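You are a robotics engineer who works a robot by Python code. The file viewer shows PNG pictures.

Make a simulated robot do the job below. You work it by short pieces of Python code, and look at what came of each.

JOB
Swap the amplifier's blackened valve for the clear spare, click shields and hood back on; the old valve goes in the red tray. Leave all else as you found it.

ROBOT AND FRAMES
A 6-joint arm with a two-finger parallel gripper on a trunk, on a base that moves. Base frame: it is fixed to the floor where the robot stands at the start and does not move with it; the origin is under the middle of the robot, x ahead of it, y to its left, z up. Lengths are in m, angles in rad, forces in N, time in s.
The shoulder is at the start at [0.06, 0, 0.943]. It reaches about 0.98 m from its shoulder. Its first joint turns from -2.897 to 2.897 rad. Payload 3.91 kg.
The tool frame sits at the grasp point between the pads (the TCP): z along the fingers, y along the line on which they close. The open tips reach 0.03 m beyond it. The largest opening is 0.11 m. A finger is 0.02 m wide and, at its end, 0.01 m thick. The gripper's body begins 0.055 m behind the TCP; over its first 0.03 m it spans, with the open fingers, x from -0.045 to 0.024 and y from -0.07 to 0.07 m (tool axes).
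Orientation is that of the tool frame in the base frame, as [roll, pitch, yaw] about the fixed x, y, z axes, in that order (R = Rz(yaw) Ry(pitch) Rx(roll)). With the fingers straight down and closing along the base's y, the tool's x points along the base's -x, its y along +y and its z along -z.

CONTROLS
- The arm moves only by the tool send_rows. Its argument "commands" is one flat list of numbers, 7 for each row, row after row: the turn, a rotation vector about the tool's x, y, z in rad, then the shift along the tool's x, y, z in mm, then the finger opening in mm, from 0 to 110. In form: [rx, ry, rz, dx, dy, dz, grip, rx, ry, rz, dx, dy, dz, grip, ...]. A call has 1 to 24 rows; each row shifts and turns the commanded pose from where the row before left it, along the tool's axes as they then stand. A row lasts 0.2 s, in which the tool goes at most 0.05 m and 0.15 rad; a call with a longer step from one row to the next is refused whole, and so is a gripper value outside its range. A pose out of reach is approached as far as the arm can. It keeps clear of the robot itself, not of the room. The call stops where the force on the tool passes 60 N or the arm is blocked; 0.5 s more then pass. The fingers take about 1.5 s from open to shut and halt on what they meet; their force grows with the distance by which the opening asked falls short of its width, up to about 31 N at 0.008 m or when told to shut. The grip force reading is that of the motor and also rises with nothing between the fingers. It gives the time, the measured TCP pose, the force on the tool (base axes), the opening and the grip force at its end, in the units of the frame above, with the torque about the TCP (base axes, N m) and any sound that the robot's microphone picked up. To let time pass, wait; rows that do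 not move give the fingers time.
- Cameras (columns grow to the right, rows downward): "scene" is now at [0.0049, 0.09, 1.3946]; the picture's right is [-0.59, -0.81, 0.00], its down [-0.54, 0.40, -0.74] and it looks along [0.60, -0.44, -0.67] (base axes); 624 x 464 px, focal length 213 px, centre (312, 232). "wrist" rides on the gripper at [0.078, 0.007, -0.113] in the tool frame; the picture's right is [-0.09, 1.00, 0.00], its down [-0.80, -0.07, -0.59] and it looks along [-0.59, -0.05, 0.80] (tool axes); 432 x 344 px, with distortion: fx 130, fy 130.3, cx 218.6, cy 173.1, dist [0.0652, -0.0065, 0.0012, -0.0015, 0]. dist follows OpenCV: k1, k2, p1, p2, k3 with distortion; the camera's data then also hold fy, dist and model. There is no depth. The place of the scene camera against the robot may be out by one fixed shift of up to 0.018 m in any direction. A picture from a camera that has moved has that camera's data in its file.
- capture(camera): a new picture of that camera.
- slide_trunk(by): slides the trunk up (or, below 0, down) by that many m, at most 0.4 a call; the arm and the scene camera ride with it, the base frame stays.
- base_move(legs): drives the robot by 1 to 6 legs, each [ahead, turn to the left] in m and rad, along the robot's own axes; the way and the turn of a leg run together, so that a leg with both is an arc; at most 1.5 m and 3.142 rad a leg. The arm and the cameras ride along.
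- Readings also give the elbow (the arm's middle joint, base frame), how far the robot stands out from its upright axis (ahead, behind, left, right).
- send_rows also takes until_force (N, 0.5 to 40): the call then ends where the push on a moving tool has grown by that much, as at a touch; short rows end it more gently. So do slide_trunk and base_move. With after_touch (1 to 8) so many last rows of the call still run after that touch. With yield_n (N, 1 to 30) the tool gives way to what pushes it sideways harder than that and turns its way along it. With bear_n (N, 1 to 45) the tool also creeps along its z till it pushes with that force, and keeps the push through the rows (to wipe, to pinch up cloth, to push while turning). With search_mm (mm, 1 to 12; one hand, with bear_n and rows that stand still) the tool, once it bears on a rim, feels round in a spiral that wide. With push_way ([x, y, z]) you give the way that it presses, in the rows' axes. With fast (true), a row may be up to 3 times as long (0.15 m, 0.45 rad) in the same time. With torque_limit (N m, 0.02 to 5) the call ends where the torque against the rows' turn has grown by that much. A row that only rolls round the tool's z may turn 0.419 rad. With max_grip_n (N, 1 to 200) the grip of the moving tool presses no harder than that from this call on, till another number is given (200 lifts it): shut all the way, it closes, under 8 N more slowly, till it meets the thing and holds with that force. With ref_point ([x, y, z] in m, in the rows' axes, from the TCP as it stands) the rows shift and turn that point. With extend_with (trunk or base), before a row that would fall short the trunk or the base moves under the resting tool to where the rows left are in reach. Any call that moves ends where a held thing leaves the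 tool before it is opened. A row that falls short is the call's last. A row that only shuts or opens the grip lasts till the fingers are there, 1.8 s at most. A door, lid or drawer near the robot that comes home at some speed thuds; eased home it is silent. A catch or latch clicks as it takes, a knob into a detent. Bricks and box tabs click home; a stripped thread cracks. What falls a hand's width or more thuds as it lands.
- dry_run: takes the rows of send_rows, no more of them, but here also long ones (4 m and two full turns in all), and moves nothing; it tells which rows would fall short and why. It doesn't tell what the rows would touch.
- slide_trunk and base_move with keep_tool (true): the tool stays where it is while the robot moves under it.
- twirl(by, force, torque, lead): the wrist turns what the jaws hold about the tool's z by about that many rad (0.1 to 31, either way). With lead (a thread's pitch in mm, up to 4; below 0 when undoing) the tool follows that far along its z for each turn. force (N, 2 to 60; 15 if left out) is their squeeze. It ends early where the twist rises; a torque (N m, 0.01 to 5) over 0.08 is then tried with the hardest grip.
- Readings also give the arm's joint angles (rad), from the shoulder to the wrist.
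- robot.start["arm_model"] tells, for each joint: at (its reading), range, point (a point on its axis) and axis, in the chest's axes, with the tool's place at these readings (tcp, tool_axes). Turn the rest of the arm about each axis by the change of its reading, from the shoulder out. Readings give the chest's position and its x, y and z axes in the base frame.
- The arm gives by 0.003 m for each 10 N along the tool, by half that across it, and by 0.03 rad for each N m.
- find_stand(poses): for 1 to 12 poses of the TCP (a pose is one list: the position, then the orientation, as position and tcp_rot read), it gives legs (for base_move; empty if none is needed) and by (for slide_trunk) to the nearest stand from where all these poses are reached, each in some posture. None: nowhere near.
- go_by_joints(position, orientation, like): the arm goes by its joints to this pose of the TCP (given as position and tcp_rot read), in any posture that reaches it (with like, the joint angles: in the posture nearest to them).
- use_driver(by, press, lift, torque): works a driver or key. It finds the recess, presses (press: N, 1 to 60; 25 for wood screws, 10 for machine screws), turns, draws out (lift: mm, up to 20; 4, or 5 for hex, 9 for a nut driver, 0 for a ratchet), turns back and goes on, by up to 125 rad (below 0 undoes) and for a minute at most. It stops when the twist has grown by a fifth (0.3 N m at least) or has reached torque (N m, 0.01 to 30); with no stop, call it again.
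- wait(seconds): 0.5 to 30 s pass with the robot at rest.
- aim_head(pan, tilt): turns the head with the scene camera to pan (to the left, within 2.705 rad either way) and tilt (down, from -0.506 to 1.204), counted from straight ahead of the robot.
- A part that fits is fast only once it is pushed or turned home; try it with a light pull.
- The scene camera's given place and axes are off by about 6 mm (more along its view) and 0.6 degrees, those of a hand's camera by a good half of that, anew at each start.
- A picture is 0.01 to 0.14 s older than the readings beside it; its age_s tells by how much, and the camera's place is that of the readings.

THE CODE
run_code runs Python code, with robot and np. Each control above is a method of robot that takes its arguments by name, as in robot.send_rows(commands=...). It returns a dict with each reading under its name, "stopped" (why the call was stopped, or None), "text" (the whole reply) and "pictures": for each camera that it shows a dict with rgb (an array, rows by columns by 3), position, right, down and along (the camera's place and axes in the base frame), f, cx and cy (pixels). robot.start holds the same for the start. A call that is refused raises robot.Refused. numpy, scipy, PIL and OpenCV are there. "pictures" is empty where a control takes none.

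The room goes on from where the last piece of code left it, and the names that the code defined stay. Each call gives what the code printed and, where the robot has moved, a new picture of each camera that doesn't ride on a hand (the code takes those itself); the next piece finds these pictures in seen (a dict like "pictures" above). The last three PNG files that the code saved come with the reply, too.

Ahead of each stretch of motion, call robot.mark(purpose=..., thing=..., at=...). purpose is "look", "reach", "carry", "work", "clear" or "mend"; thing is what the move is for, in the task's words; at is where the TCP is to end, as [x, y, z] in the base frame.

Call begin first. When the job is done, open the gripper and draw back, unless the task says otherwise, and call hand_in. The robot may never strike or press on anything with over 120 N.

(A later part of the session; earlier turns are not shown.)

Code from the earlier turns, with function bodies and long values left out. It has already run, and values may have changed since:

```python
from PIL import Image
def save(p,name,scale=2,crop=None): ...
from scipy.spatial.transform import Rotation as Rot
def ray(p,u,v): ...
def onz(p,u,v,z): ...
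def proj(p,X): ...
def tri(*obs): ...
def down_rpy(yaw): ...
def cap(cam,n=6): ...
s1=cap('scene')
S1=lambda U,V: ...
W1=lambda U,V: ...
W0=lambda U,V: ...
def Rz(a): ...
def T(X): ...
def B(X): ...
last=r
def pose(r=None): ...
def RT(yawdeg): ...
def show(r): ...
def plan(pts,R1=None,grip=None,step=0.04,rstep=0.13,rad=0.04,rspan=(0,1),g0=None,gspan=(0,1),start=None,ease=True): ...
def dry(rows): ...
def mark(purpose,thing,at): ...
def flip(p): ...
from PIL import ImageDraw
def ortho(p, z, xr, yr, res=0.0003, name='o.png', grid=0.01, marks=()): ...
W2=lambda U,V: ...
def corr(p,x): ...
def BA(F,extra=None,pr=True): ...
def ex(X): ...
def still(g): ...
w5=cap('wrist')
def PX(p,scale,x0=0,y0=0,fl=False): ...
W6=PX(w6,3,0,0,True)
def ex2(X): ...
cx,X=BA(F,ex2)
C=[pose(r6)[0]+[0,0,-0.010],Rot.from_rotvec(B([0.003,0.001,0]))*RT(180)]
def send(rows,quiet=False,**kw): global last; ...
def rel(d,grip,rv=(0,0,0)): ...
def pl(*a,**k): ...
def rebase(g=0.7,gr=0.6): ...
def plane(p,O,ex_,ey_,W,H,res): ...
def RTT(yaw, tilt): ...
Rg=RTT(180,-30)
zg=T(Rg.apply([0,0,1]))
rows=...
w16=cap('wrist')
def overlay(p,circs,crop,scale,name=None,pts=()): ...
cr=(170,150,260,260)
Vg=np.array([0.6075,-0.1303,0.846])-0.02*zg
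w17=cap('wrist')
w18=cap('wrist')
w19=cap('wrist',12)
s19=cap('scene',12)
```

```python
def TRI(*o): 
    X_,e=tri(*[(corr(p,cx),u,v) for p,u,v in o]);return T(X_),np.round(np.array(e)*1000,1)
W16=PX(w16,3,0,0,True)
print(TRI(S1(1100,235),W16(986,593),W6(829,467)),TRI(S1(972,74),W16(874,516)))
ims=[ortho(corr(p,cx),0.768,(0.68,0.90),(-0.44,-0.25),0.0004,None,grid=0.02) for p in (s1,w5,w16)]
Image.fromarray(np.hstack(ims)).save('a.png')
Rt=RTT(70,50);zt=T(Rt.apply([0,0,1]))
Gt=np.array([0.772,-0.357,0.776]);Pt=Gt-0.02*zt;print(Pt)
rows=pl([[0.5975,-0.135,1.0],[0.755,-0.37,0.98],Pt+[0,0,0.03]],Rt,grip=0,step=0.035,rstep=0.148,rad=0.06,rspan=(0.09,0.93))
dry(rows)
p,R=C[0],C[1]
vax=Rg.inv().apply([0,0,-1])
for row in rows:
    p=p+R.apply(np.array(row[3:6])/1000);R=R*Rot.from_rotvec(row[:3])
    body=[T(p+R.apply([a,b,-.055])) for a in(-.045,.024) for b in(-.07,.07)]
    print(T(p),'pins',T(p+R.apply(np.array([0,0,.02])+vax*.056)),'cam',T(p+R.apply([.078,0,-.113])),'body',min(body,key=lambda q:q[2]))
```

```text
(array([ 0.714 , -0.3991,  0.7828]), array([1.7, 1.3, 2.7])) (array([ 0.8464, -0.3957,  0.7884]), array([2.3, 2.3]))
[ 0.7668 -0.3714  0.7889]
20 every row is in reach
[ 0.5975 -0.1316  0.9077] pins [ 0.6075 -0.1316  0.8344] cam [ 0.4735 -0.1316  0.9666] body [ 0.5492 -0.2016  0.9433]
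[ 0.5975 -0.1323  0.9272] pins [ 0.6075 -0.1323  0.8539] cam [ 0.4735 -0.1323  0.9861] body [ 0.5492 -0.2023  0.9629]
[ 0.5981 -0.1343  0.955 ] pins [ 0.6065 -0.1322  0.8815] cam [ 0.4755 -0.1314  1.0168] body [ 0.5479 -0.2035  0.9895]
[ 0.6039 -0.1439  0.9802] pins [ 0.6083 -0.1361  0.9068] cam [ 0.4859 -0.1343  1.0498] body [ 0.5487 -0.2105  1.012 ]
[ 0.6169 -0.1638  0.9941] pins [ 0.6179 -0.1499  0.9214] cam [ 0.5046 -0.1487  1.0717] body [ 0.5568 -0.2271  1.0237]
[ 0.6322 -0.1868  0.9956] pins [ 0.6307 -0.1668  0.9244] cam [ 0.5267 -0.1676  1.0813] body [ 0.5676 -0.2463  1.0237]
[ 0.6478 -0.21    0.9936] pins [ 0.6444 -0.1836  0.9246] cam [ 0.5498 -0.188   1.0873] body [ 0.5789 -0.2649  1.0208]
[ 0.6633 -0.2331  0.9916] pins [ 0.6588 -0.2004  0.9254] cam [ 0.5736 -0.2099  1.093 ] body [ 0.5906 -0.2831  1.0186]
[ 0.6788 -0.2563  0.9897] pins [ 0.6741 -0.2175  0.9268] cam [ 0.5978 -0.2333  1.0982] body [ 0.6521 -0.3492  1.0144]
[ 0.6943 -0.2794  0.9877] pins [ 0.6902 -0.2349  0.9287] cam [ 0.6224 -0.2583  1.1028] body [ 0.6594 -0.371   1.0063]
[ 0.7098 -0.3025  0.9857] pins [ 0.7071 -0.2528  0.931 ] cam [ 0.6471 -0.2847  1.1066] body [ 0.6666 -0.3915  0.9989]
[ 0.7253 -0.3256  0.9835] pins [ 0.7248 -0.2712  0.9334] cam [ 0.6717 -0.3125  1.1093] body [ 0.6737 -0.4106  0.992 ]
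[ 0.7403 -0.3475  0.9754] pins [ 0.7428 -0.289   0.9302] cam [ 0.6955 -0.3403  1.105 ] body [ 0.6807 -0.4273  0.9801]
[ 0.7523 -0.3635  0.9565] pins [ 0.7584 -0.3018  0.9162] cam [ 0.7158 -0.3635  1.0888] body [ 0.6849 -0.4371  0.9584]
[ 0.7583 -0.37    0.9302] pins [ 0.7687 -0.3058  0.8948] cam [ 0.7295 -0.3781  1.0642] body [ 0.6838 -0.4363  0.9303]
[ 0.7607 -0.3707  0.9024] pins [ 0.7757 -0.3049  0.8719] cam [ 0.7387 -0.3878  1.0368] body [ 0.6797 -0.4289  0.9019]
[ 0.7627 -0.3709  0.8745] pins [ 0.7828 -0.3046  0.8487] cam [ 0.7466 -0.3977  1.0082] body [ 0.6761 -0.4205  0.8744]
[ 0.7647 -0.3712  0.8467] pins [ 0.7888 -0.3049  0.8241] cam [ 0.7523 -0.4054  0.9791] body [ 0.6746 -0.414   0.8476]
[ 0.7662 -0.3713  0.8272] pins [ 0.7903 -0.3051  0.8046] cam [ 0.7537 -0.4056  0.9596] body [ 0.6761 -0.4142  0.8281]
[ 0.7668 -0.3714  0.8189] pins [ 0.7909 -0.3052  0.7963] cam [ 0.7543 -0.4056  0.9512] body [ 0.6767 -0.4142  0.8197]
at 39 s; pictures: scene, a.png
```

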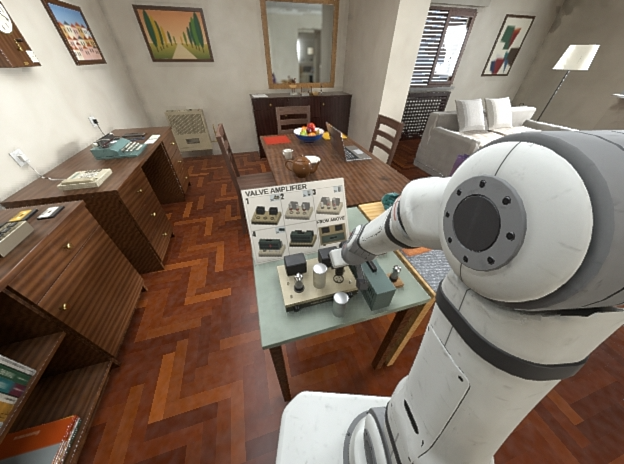

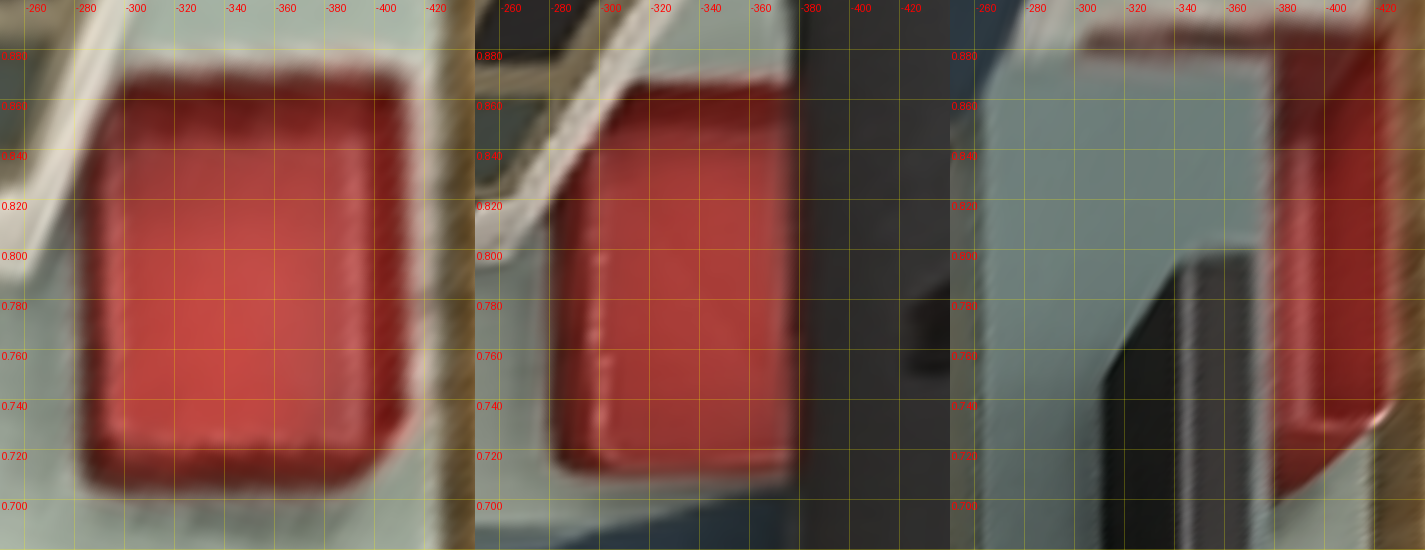

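```python
Rt=RTT(70,48);zt=T(Rt.apply([0,0,1]))
Gt=np.array([0.774,-0.360,0.778]);Pt=Gt-0.02*zt;print(Pt)
rows=pl([[0.5975,-0.135,1.0],[0.755,-0.37,0.98],Pt+[0,0,0.025]],Rt,grip=0,step=0.035,rstep=0.14,rad=0.06,rspan=(0.09,0.93))
mark('carry','blackened valve',Pt)
send(rows)
print(last['joint angles'])
w20=cap('wrist');s20=cap('scene');r20=last
save(w20,'w.png',3);save(s20,'b.png',8,(290,190,470,330))
```

```text
[ 0.7689 -0.374   0.7914]
t 43.7 T [ 0.7683 -0.3742  0.8165] yaw 70.19 zax [ 0.2558  0.6965 -0.6704] F [ 0.8  0.2 -0.6] M [-0.    0.01  0.01] w 0.028 ff 20.5 stop None
   > joints allow a turn about the tool's z of: [1.92, -3.84]
   cmd [ 0.7689 -0.374   0.8164] err mm [-0.7 -0.3  0.1]
[0.356, 1.082, 0.0, 0.983, 0.778, 1.471, 0.981]
at 44 s; pictures: scene, w.png, b.png
```

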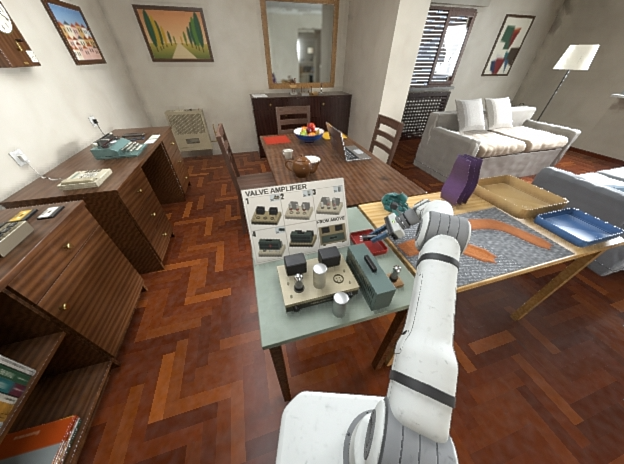

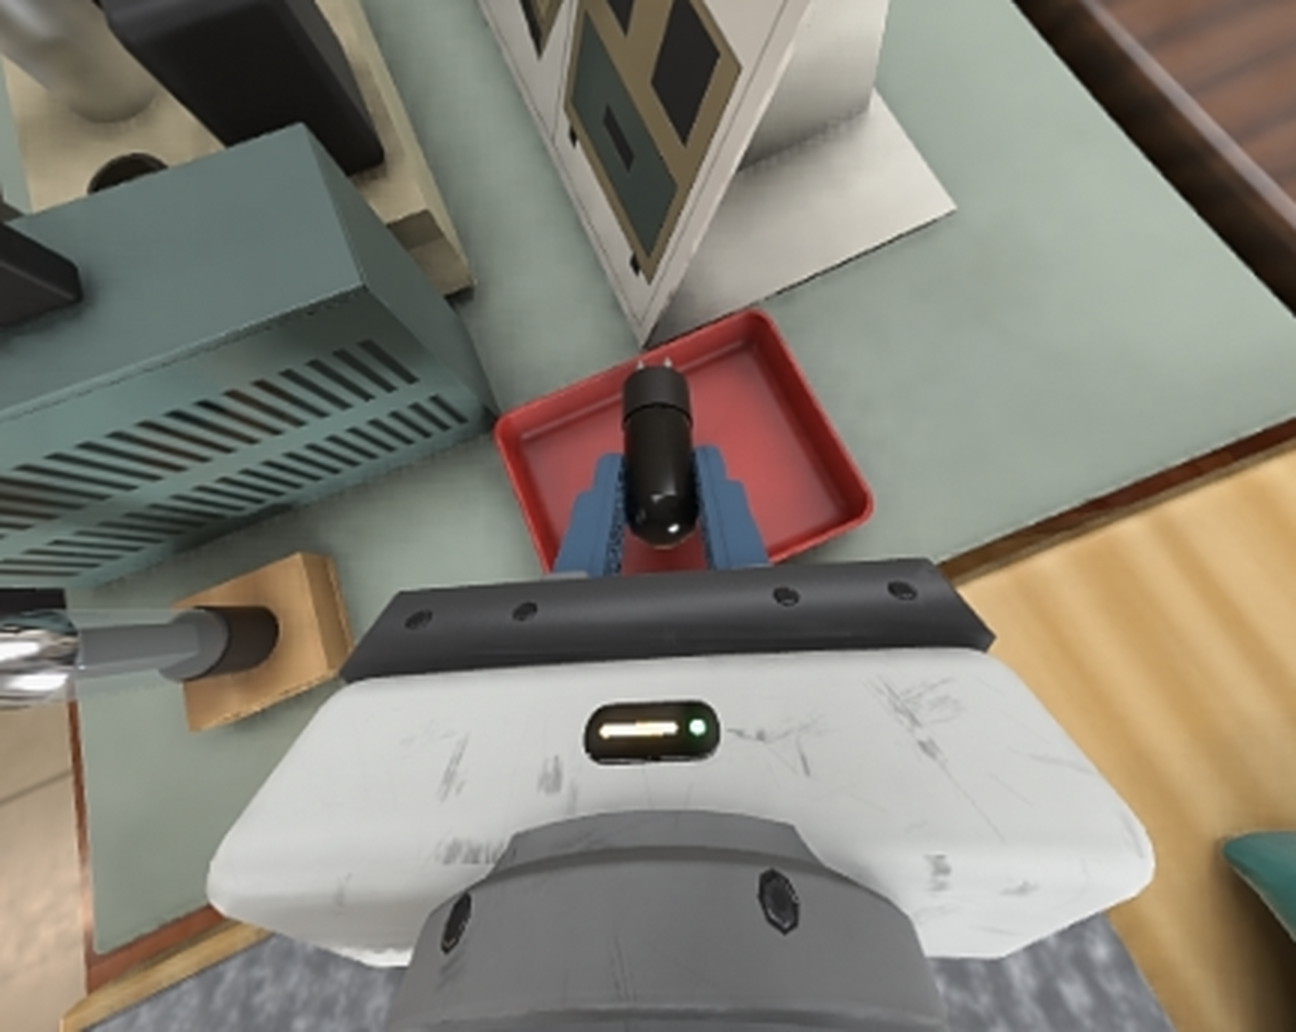

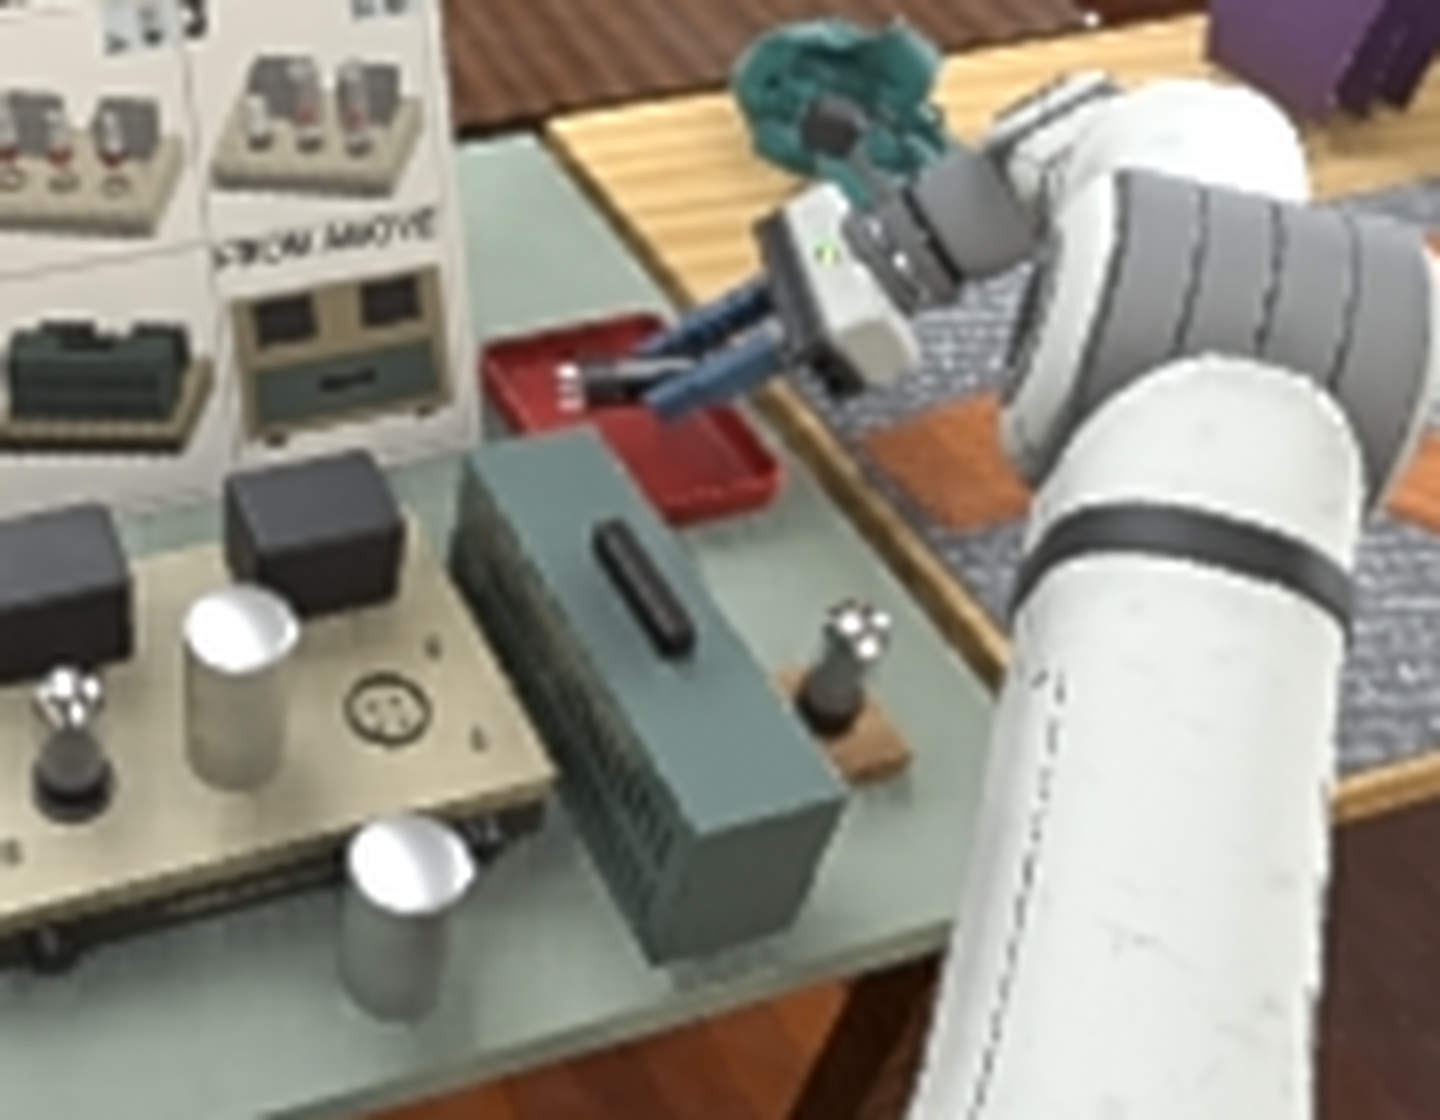

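```python
W20=PX(w20,3)
for U,V in [(497,425),(758,310),(873,510)]:
    p,u,v=W20(U,V);print(T(onz(corr(p,cx),u,v,0.775)))
send([rel([0,0,-4],0)]*4+[rel([0,0,-2],0)]*7,until_force=2)
w21=cap('wrist');s21=cap('scene');r21=last
save(w21,'w.png',6,(130,80,320,220));save(s21,'b.png',12,(330,200,430,280))
```

```text
[ 0.7141 -0.2925  0.775 ]
[ 0.8583 -0.2903  0.775 ]
[ 0.8605 -0.4046  0.775 ]
t 46.3 T [ 0.7697 -0.3734  0.7894] yaw 70.30 zax [ 0.2549  0.6983 -0.6689] F [ 0.7 -0.5  1.2] M [ 0.06 -0.04 -0.03] w 0.028 ff 20.8 stop stopped in row 10: the force on the tool changed by as much as was asked; the commanded pose now lies on the row's line, as far along as the tool got
   > joints allow a turn about the tool's z of: [1.92, -3.84]
   > stopped in row 10: the force on the tool changed by as much as was asked; the commanded pose now lies on the row's line, as far along as the tool got
   cmd [ 0.7689 -0.374   0.7894] err mm [0.7 0.5 0. ]
at 46 s; pictures: scene, w.png, b.png
```

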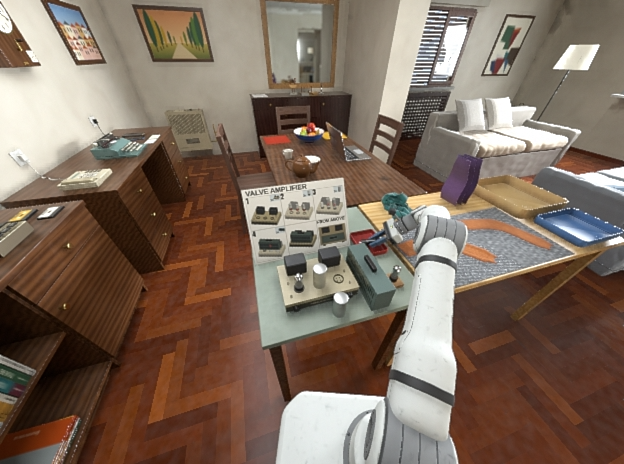

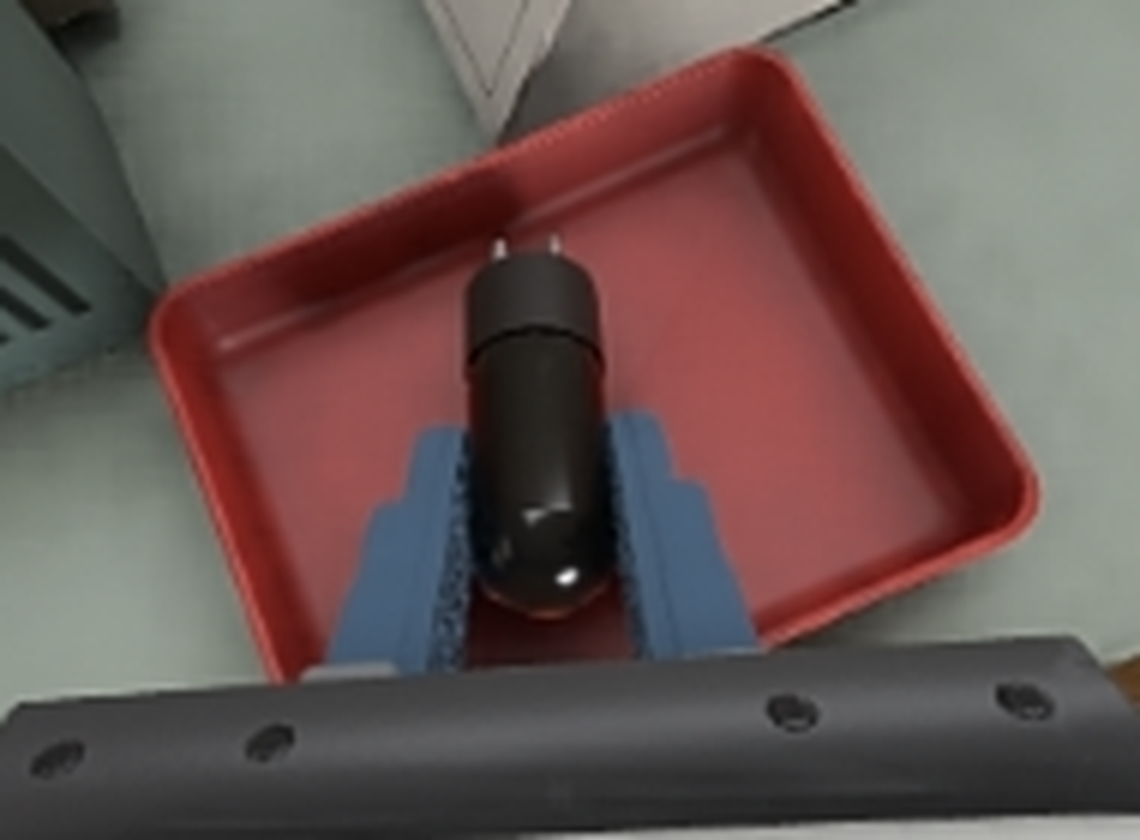

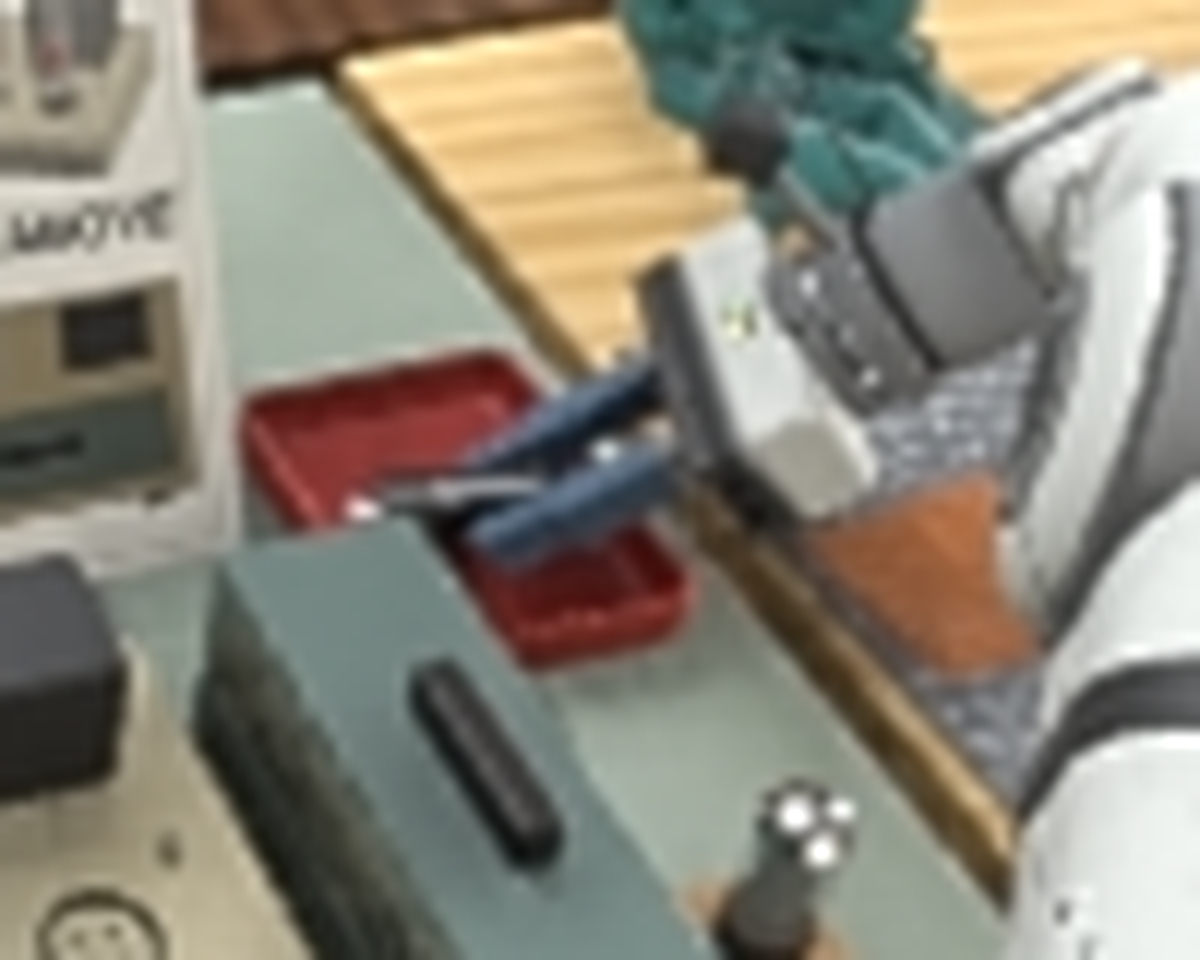

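```python
mark('clear','blackened valve',[0.76,-0.38,0.9])
send([still(32),still(42)])
w22=cap('wrist')
Sg=np.array([0.5765,-0.341,0.811])-0.02*zg
rows=pl([[0.76,-0.38,0.93],Sg+[0.01,0,0.105],Sg+[0,0,0.05]],Rg,grip=42,step=0.035,rstep=0.145,rad=0.06,rspan=(0.1,0.95))
dry(rows)
p,R=C[0],C[1]
for row in rows:
    p=p+R.apply(np.array(row[3:6])/1000);R=R*Rot.from_rotvec(row[:3])
    body=[T(p+R.apply([a,b,-.055])) for a in(-.045,.024) for b in(-.07,.07)]
    print(T(p),'tip',T(p+R.apply([0,0,.03])),'cam',T(p+R.apply([.078,0,-.113])),'body',min(body,key=lambda q:q[2]),max(body,key=lambda q:q[1]))
save(w22,'w.png',6,(130,80,320,220))
```

```text
t 47.4 T [ 0.7698 -0.373   0.7896] yaw 69.84 zax [ 0.2523  0.6978 -0.6704] F [ 1.1 -0.8  0.3] M [-0.02  0.   -0.02] w 0.0417 ff 0.1 stop None
   > mean force: [0.16, -0.05, 0.26]
   > joints allow a turn about the tool's z of: [1.92, -3.84]
   cmd [ 0.7689 -0.374   0.7894] err mm [0.9 0.9 0.2]
20 every row is in reach
[ 0.7686 -0.3742  0.7952] tip [ 0.7762 -0.3533  0.7751] cam [ 0.7577 -0.4041  0.9287] body [ 0.8101 -0.4649  0.7985] [ 0.6943 -0.3736  0.8498]
[ 0.7677 -0.3748  0.8086] tip [ 0.7753 -0.3538  0.7885] cam [ 0.7568 -0.4047  0.9422] body [ 0.8092 -0.4654  0.8119] [ 0.6934 -0.3742  0.8632]
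[ 0.7665 -0.3756  0.8278] tip [ 0.7739 -0.3548  0.8074] cam [ 0.7546 -0.4035  0.9617] body [ 0.6773 -0.4202  0.8308] [ 0.6916 -0.3756  0.8815]
[ 0.7653 -0.3764  0.8469] tip [ 0.7718 -0.3567  0.8253] cam [ 0.7479 -0.3946  0.9819] body [ 0.681  -0.4297  0.849 ] [ 0.6875 -0.38    0.8964]
[ 0.7641 -0.3773  0.8661] tip [ 0.7699 -0.3587  0.8433] cam [ 0.7402 -0.3862  1.001 ] body [ 0.6856 -0.4388  0.8682] [ 0.6841 -0.385   0.9114]
[ 0.7618 -0.3778  0.8852] tip [ 0.7672 -0.3607  0.8612] cam [ 0.7305 -0.3784  1.0189] body [ 0.6899 -0.4469  0.8883] [ 0.8167 -0.3889  0.9584]
[ 0.7553 -0.3775  0.9032] tip [ 0.7604 -0.3618  0.8781] cam [ 0.716  -0.3706  1.0346] body [ 0.6906 -0.4532  0.9084] [ 0.8063 -0.3768  0.98  ]
[ 0.7432 -0.3757  0.9179] tip [ 0.7484 -0.3617  0.8919] cam [ 0.6953 -0.3625  1.0459] body [ 0.6863 -0.4572  0.9261] [ 0.789  -0.3635  0.997 ]
[ 0.7267 -0.3727  0.927 ] tip [ 0.732  -0.3603  0.9001] cam [ 0.6698 -0.3544  1.0506] body [ 0.6778 -0.4588  0.9391] [ 0.766  -0.3494  1.007 ]
[ 0.7082 -0.369   0.9307] tip [ 0.714  -0.3583  0.9032] cam [ 0.6422 -0.3469  1.049 ] body [ 0.6676 -0.4585  0.9475] [ 0.7399 -0.3354  1.0105]
[ 0.6894 -0.365   0.9313] tip [ 0.6958 -0.356   0.9034] cam [ 0.6142 -0.3406  1.0435] body [ 0.657  -0.4567  0.9536] [ 0.7126 -0.3219  1.0095]
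[ 0.6706 -0.361   0.9316] tip [ 0.6778 -0.3537  0.9034] cam [ 0.5865 -0.3357  1.0371] body [ 0.5955 -0.4067  0.9593] [ 0.6844 -0.3096  1.0069]
[ 0.6518 -0.357   0.932 ] tip [ 0.6599 -0.3513  0.9036] cam [ 0.5591 -0.3323  1.0302] body [ 0.5801 -0.408   0.9594] [ 0.6556 -0.2986  1.0032]
[ 0.633  -0.353   0.9322] tip [ 0.6423 -0.3487  0.904 ] cam [ 0.5323 -0.3304  1.0228] body [ 0.5651 -0.4089  0.96  ] [ 0.6265 -0.289   0.9983]
[ 0.6143 -0.3491  0.9306] tip [ 0.6248 -0.3462  0.9027] cam [ 0.5064 -0.33    1.0133] body [ 0.5508 -0.4094  0.9594] [ 0.5972 -0.2811  0.9904]
[ 0.5964 -0.3456  0.9246] tip [ 0.6083 -0.3438  0.8972] cam [ 0.4822 -0.3314  0.9995] body [ 0.5376 -0.4097  0.9551] [ 0.5689 -0.2751  0.9774]
[ 0.5815 -0.3428  0.9131] tip [ 0.5948 -0.342   0.8863] cam [ 0.4619 -0.3348  0.9802] body [ 0.5276 -0.4102  0.9457] [ 0.5438 -0.2716  0.958 ]
[ 0.5715 -0.3414  0.8968] tip [ 0.5864 -0.3413  0.8708] cam [ 0.4478 -0.3406  0.9564] body [ 0.5227 -0.4112  0.9322] [ 0.5242 -0.2712  0.9333]
[ 0.5676 -0.341   0.884 ] tip [ 0.5826 -0.341   0.858 ] cam [ 0.4436 -0.341   0.9428] body [ 0.5194 -0.411   0.9196] [ 0.5791 -0.271   0.9541]
[ 0.5665 -0.341   0.8783] tip [ 0.5815 -0.341   0.8523] cam [ 0.4425 -0.341   0.9372] body [ 0.5182 -0.411   0.914 ] [ 0.578  -0.271   0.9485]
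at 47 s; pictures: scene, w.png
```

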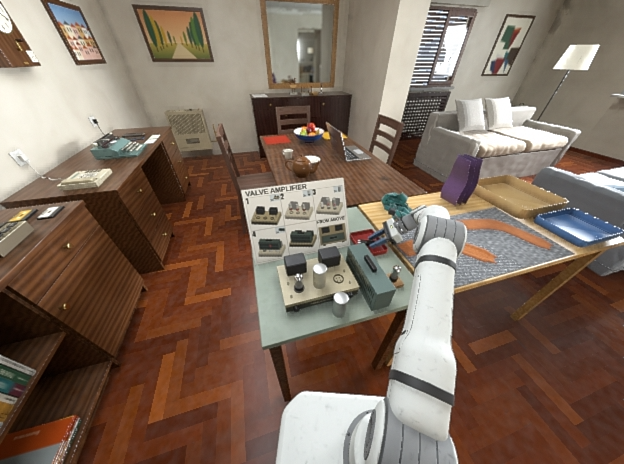

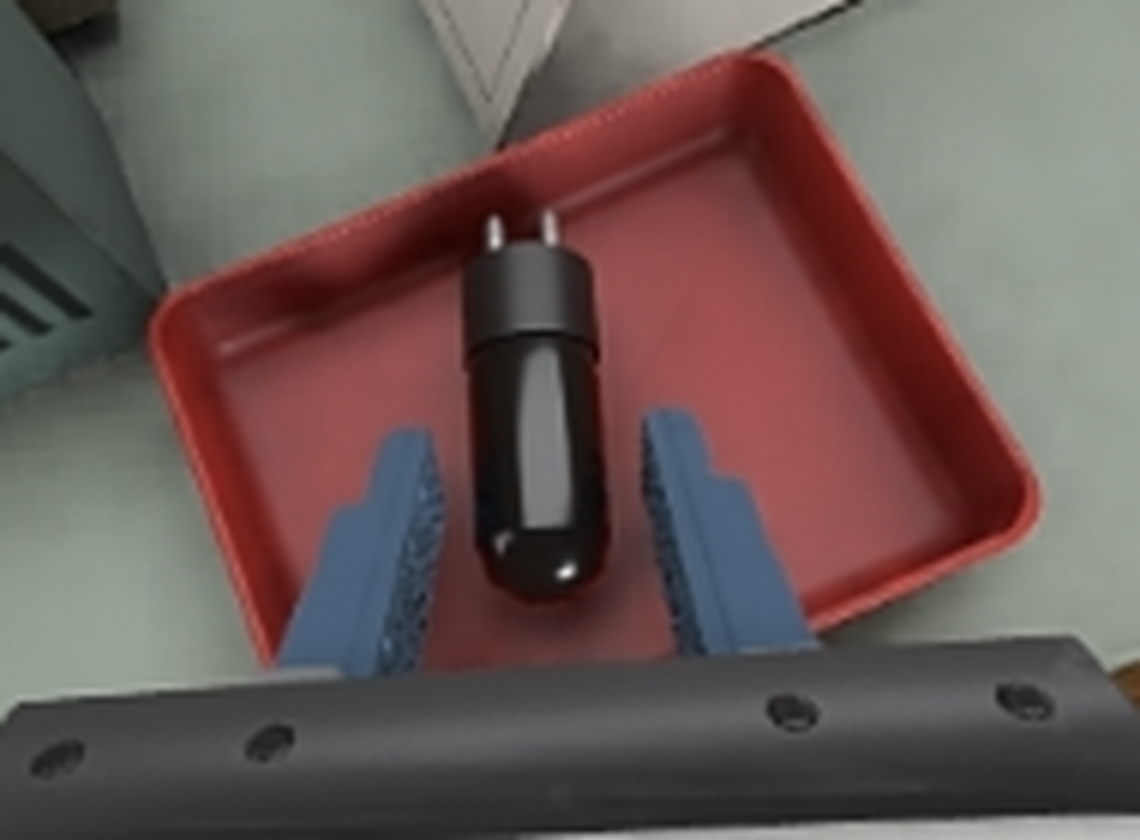

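```python
mark('reach','clear spare valve',Sg)
send(rows)
w23=cap('wrist');r23=last
save(flip(w23),'w.png',3)
def vm(x,y,z): return [(x,y,z,0.0145),(x,y,z+0.018,0.0145),(x,y,z+0.059,0.014)]
Image.fromarray(np.hstack([overlay(w23,[],cr,9),overlay(w23,vm(0.5765,-0.341,0.767),cr,9,pts=[X[k] for k in ('stBL','stFL','stFR')])])).save('a.png')
```

```text
t 51.8 T [ 0.5663 -0.3409  0.8817] yaw -179.63 zax [ 0.5029  0.0016 -0.8643] F [-0.1  0.2  1. ] M [0.01 0.03 0.03] w 0.0417 ff 0.1 stop None
   > joints allow a turn about the tool's z of: [4.538, -1.396]
   cmd [ 0.5665 -0.341   0.8783] err mm [-0.2  0.1  3.4]
at 52 s; pictures: scene, w.png, a.png
```

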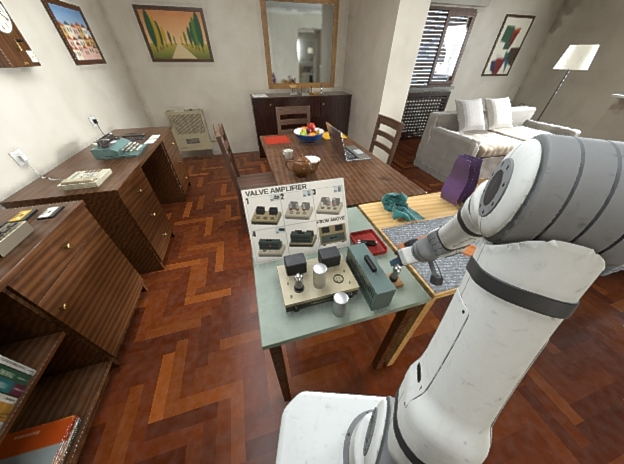

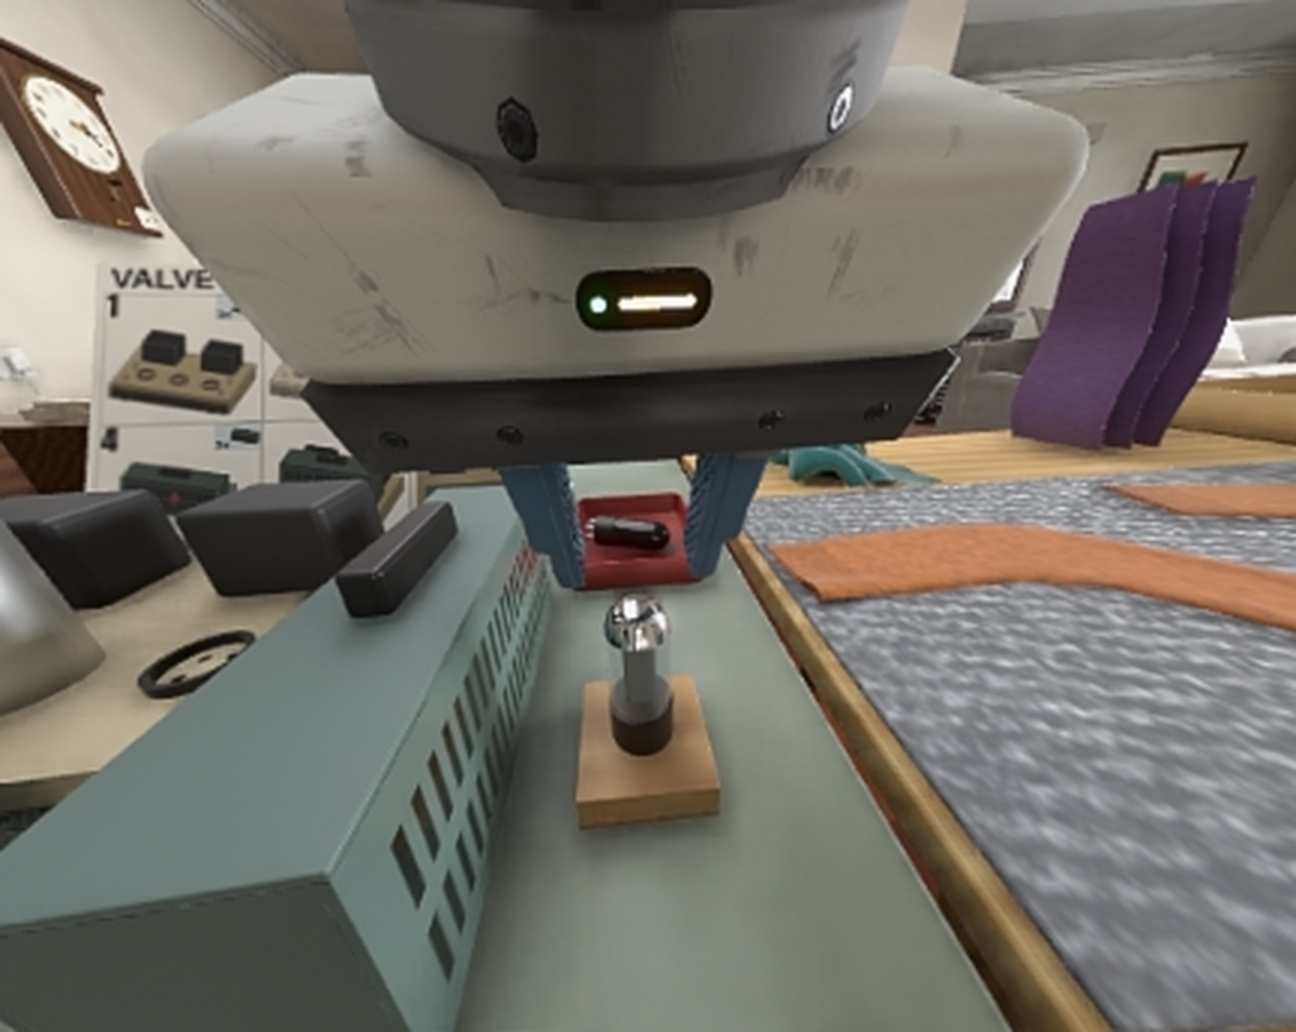

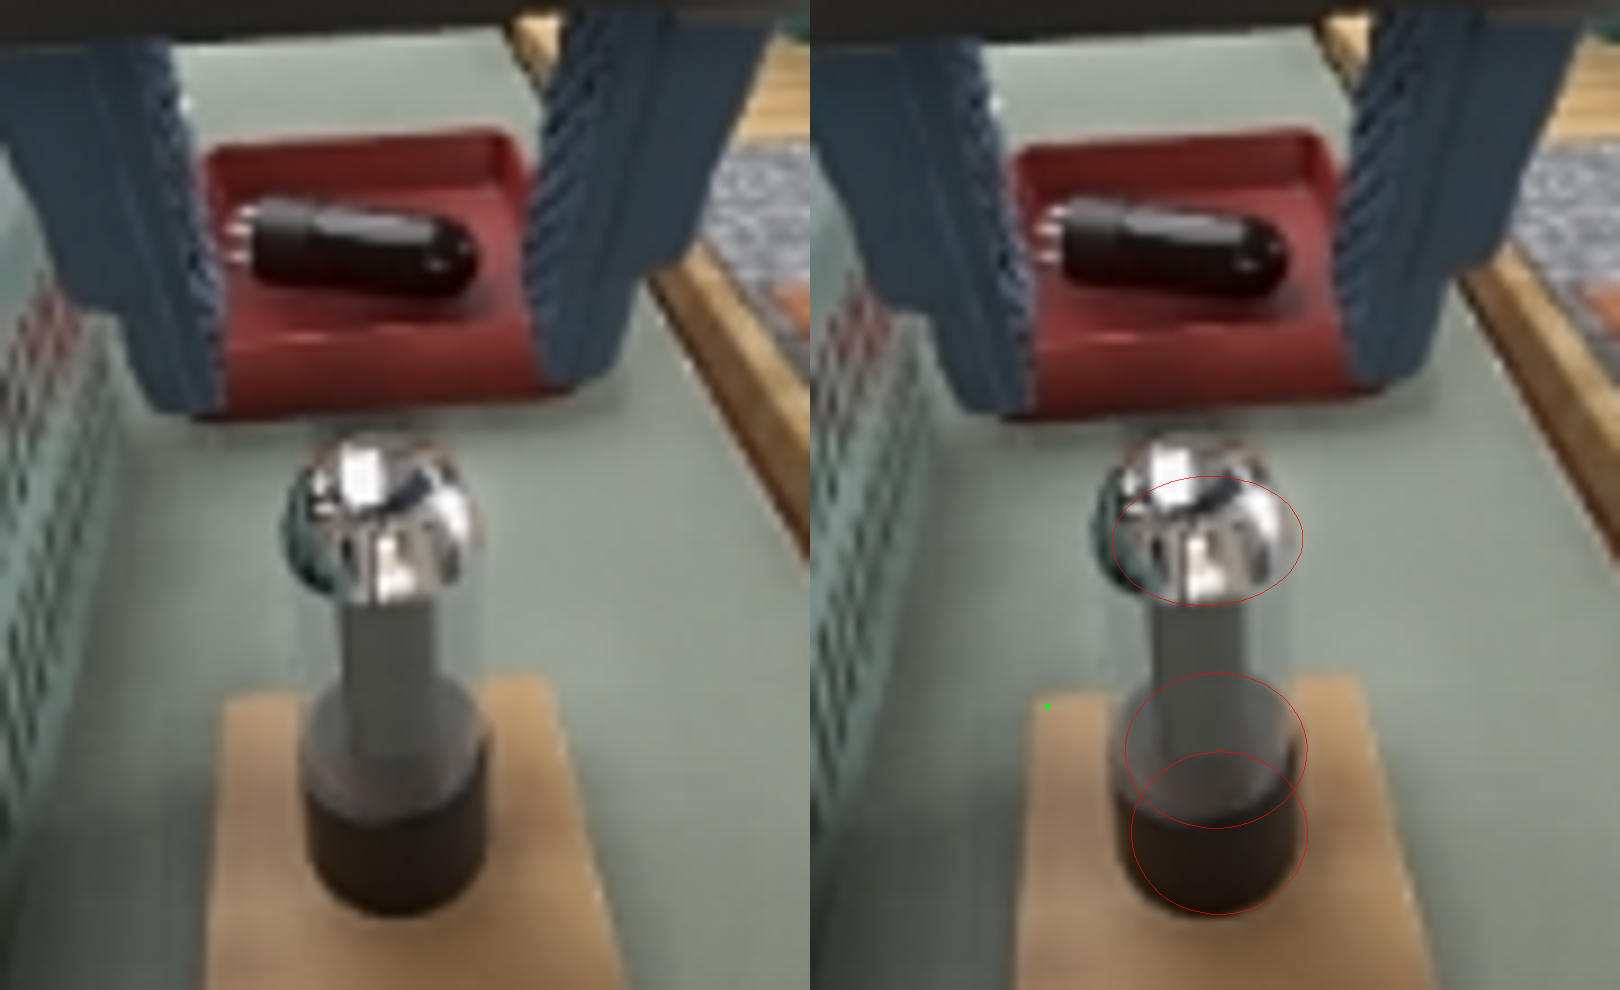

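```python
rebase(0.4,0.4)
Sg=np.array([0.5765,-0.3396,0.811])-0.02*zg
send(pl([Sg],Rg,grip=38,step=0.014))
w24=cap('wrist');r24=last
Image.fromarray(np.hstack([overlay(w18,[],cr,9),overlay(w24,vm(0.5765,-0.3396,0.767),cr,9,pts=[X[k] for k in ('stBL','stFL','stFR')])])).save('a.png')
```

```text
t 53.1 T [ 0.5648 -0.3395  0.8267] yaw -179.98 zax [ 0.4969  0.0008 -0.8678] F [-0.2 -0.3 -0.4] M [ 0.01 -0.02 -0.01] w 0.038 ff 0.1 stop None
   > joints allow a turn about the tool's z of: [4.712, -1.222]
   cmd [ 0.5665 -0.3396  0.8283] err mm [-1.7  0.1 -1.6]
at 53 s; pictures: scene, a.png
```

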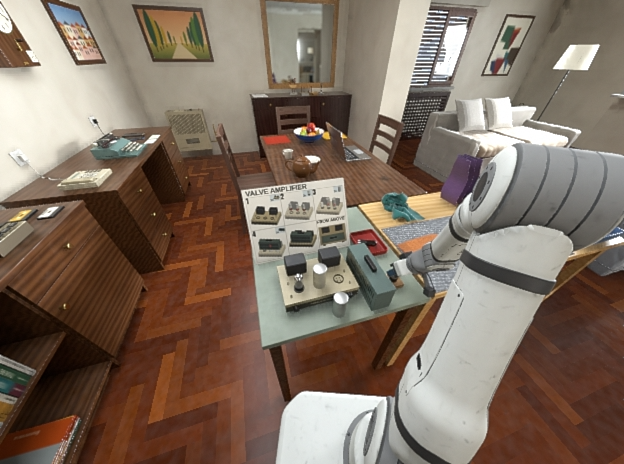

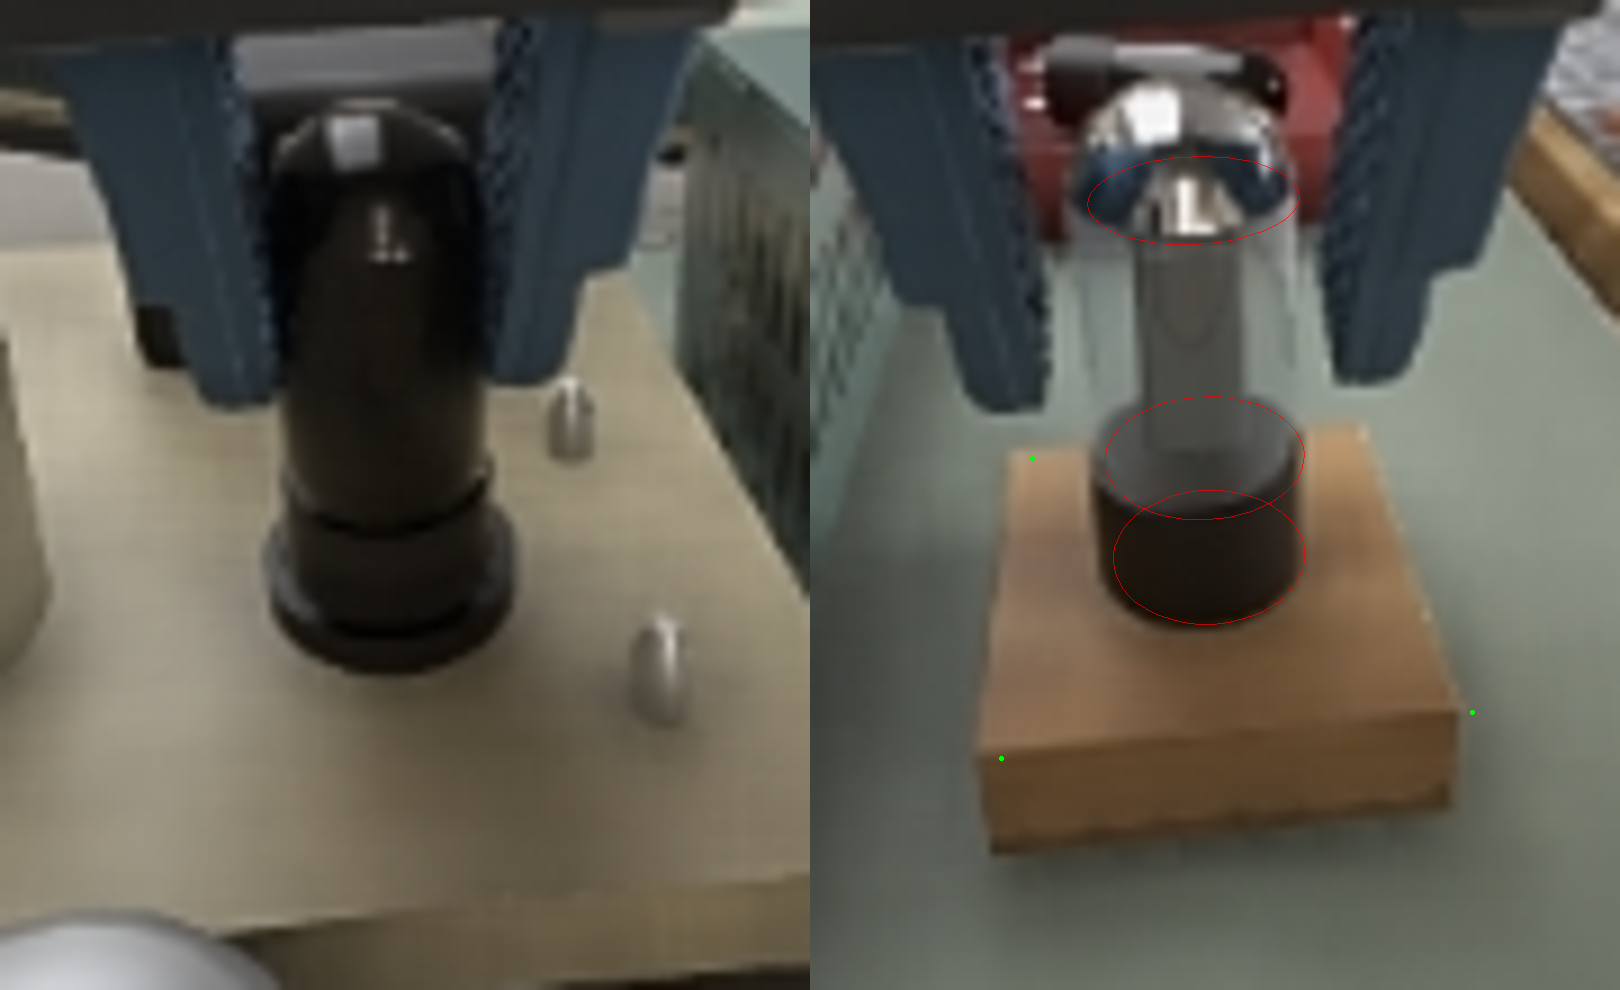

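```python
send([still(0)],max_grip_n=22)
w25=cap('wrist');r25=last
mark('carry','clear spare valve',[0.598,-0.132,0.861])
send([rel([0,0,d],0) for d in (2,3,3,4,6,9,9)])
w26=cap('wrist',12);s26=cap('scene');r26=last
Image.fromarray(np.hstack([overlay(w19,[],cr,9),overlay(w26,[],cr,9)])).save('a.png')
ortho(corr(w26,cx),0.766,(0.54,0.615),(-0.38,-0.30),0.0001,'c.png');
```

```text
t 54.1 T [ 0.5654 -0.3413  0.8271] yaw -179.98 zax [ 0.4969  0.0008 -0.8678] F [-0.3  0.3  0.1] M [ 0.01 -0.02 -0.03] w 0.028 ff 20.1 stop None
   > mean force: [-0.08, 0.18, 0.38]
   > joints allow a turn about the tool's z of: [4.712, -1.222]
   cmd [ 0.5665 -0.3396  0.8283] err mm [-1.1 -1.7 -1.2]
t 55.9 T [ 0.565  -0.3396  0.8639] yaw 179.91 zax [ 0.4969 -0.0002 -0.8678] F [ 0.1 -0.3 -0.3] M [0.01 0.03 0.02] w 0.028 ff 20.3 stop None
   > joints allow a turn about the tool's z of: [4.538, -1.396]
   cmd [ 0.5665 -0.3396  0.8643] err mm [-1.5  0.  -0.4]
at 56 s; pictures: scene, a.png, c.png
```

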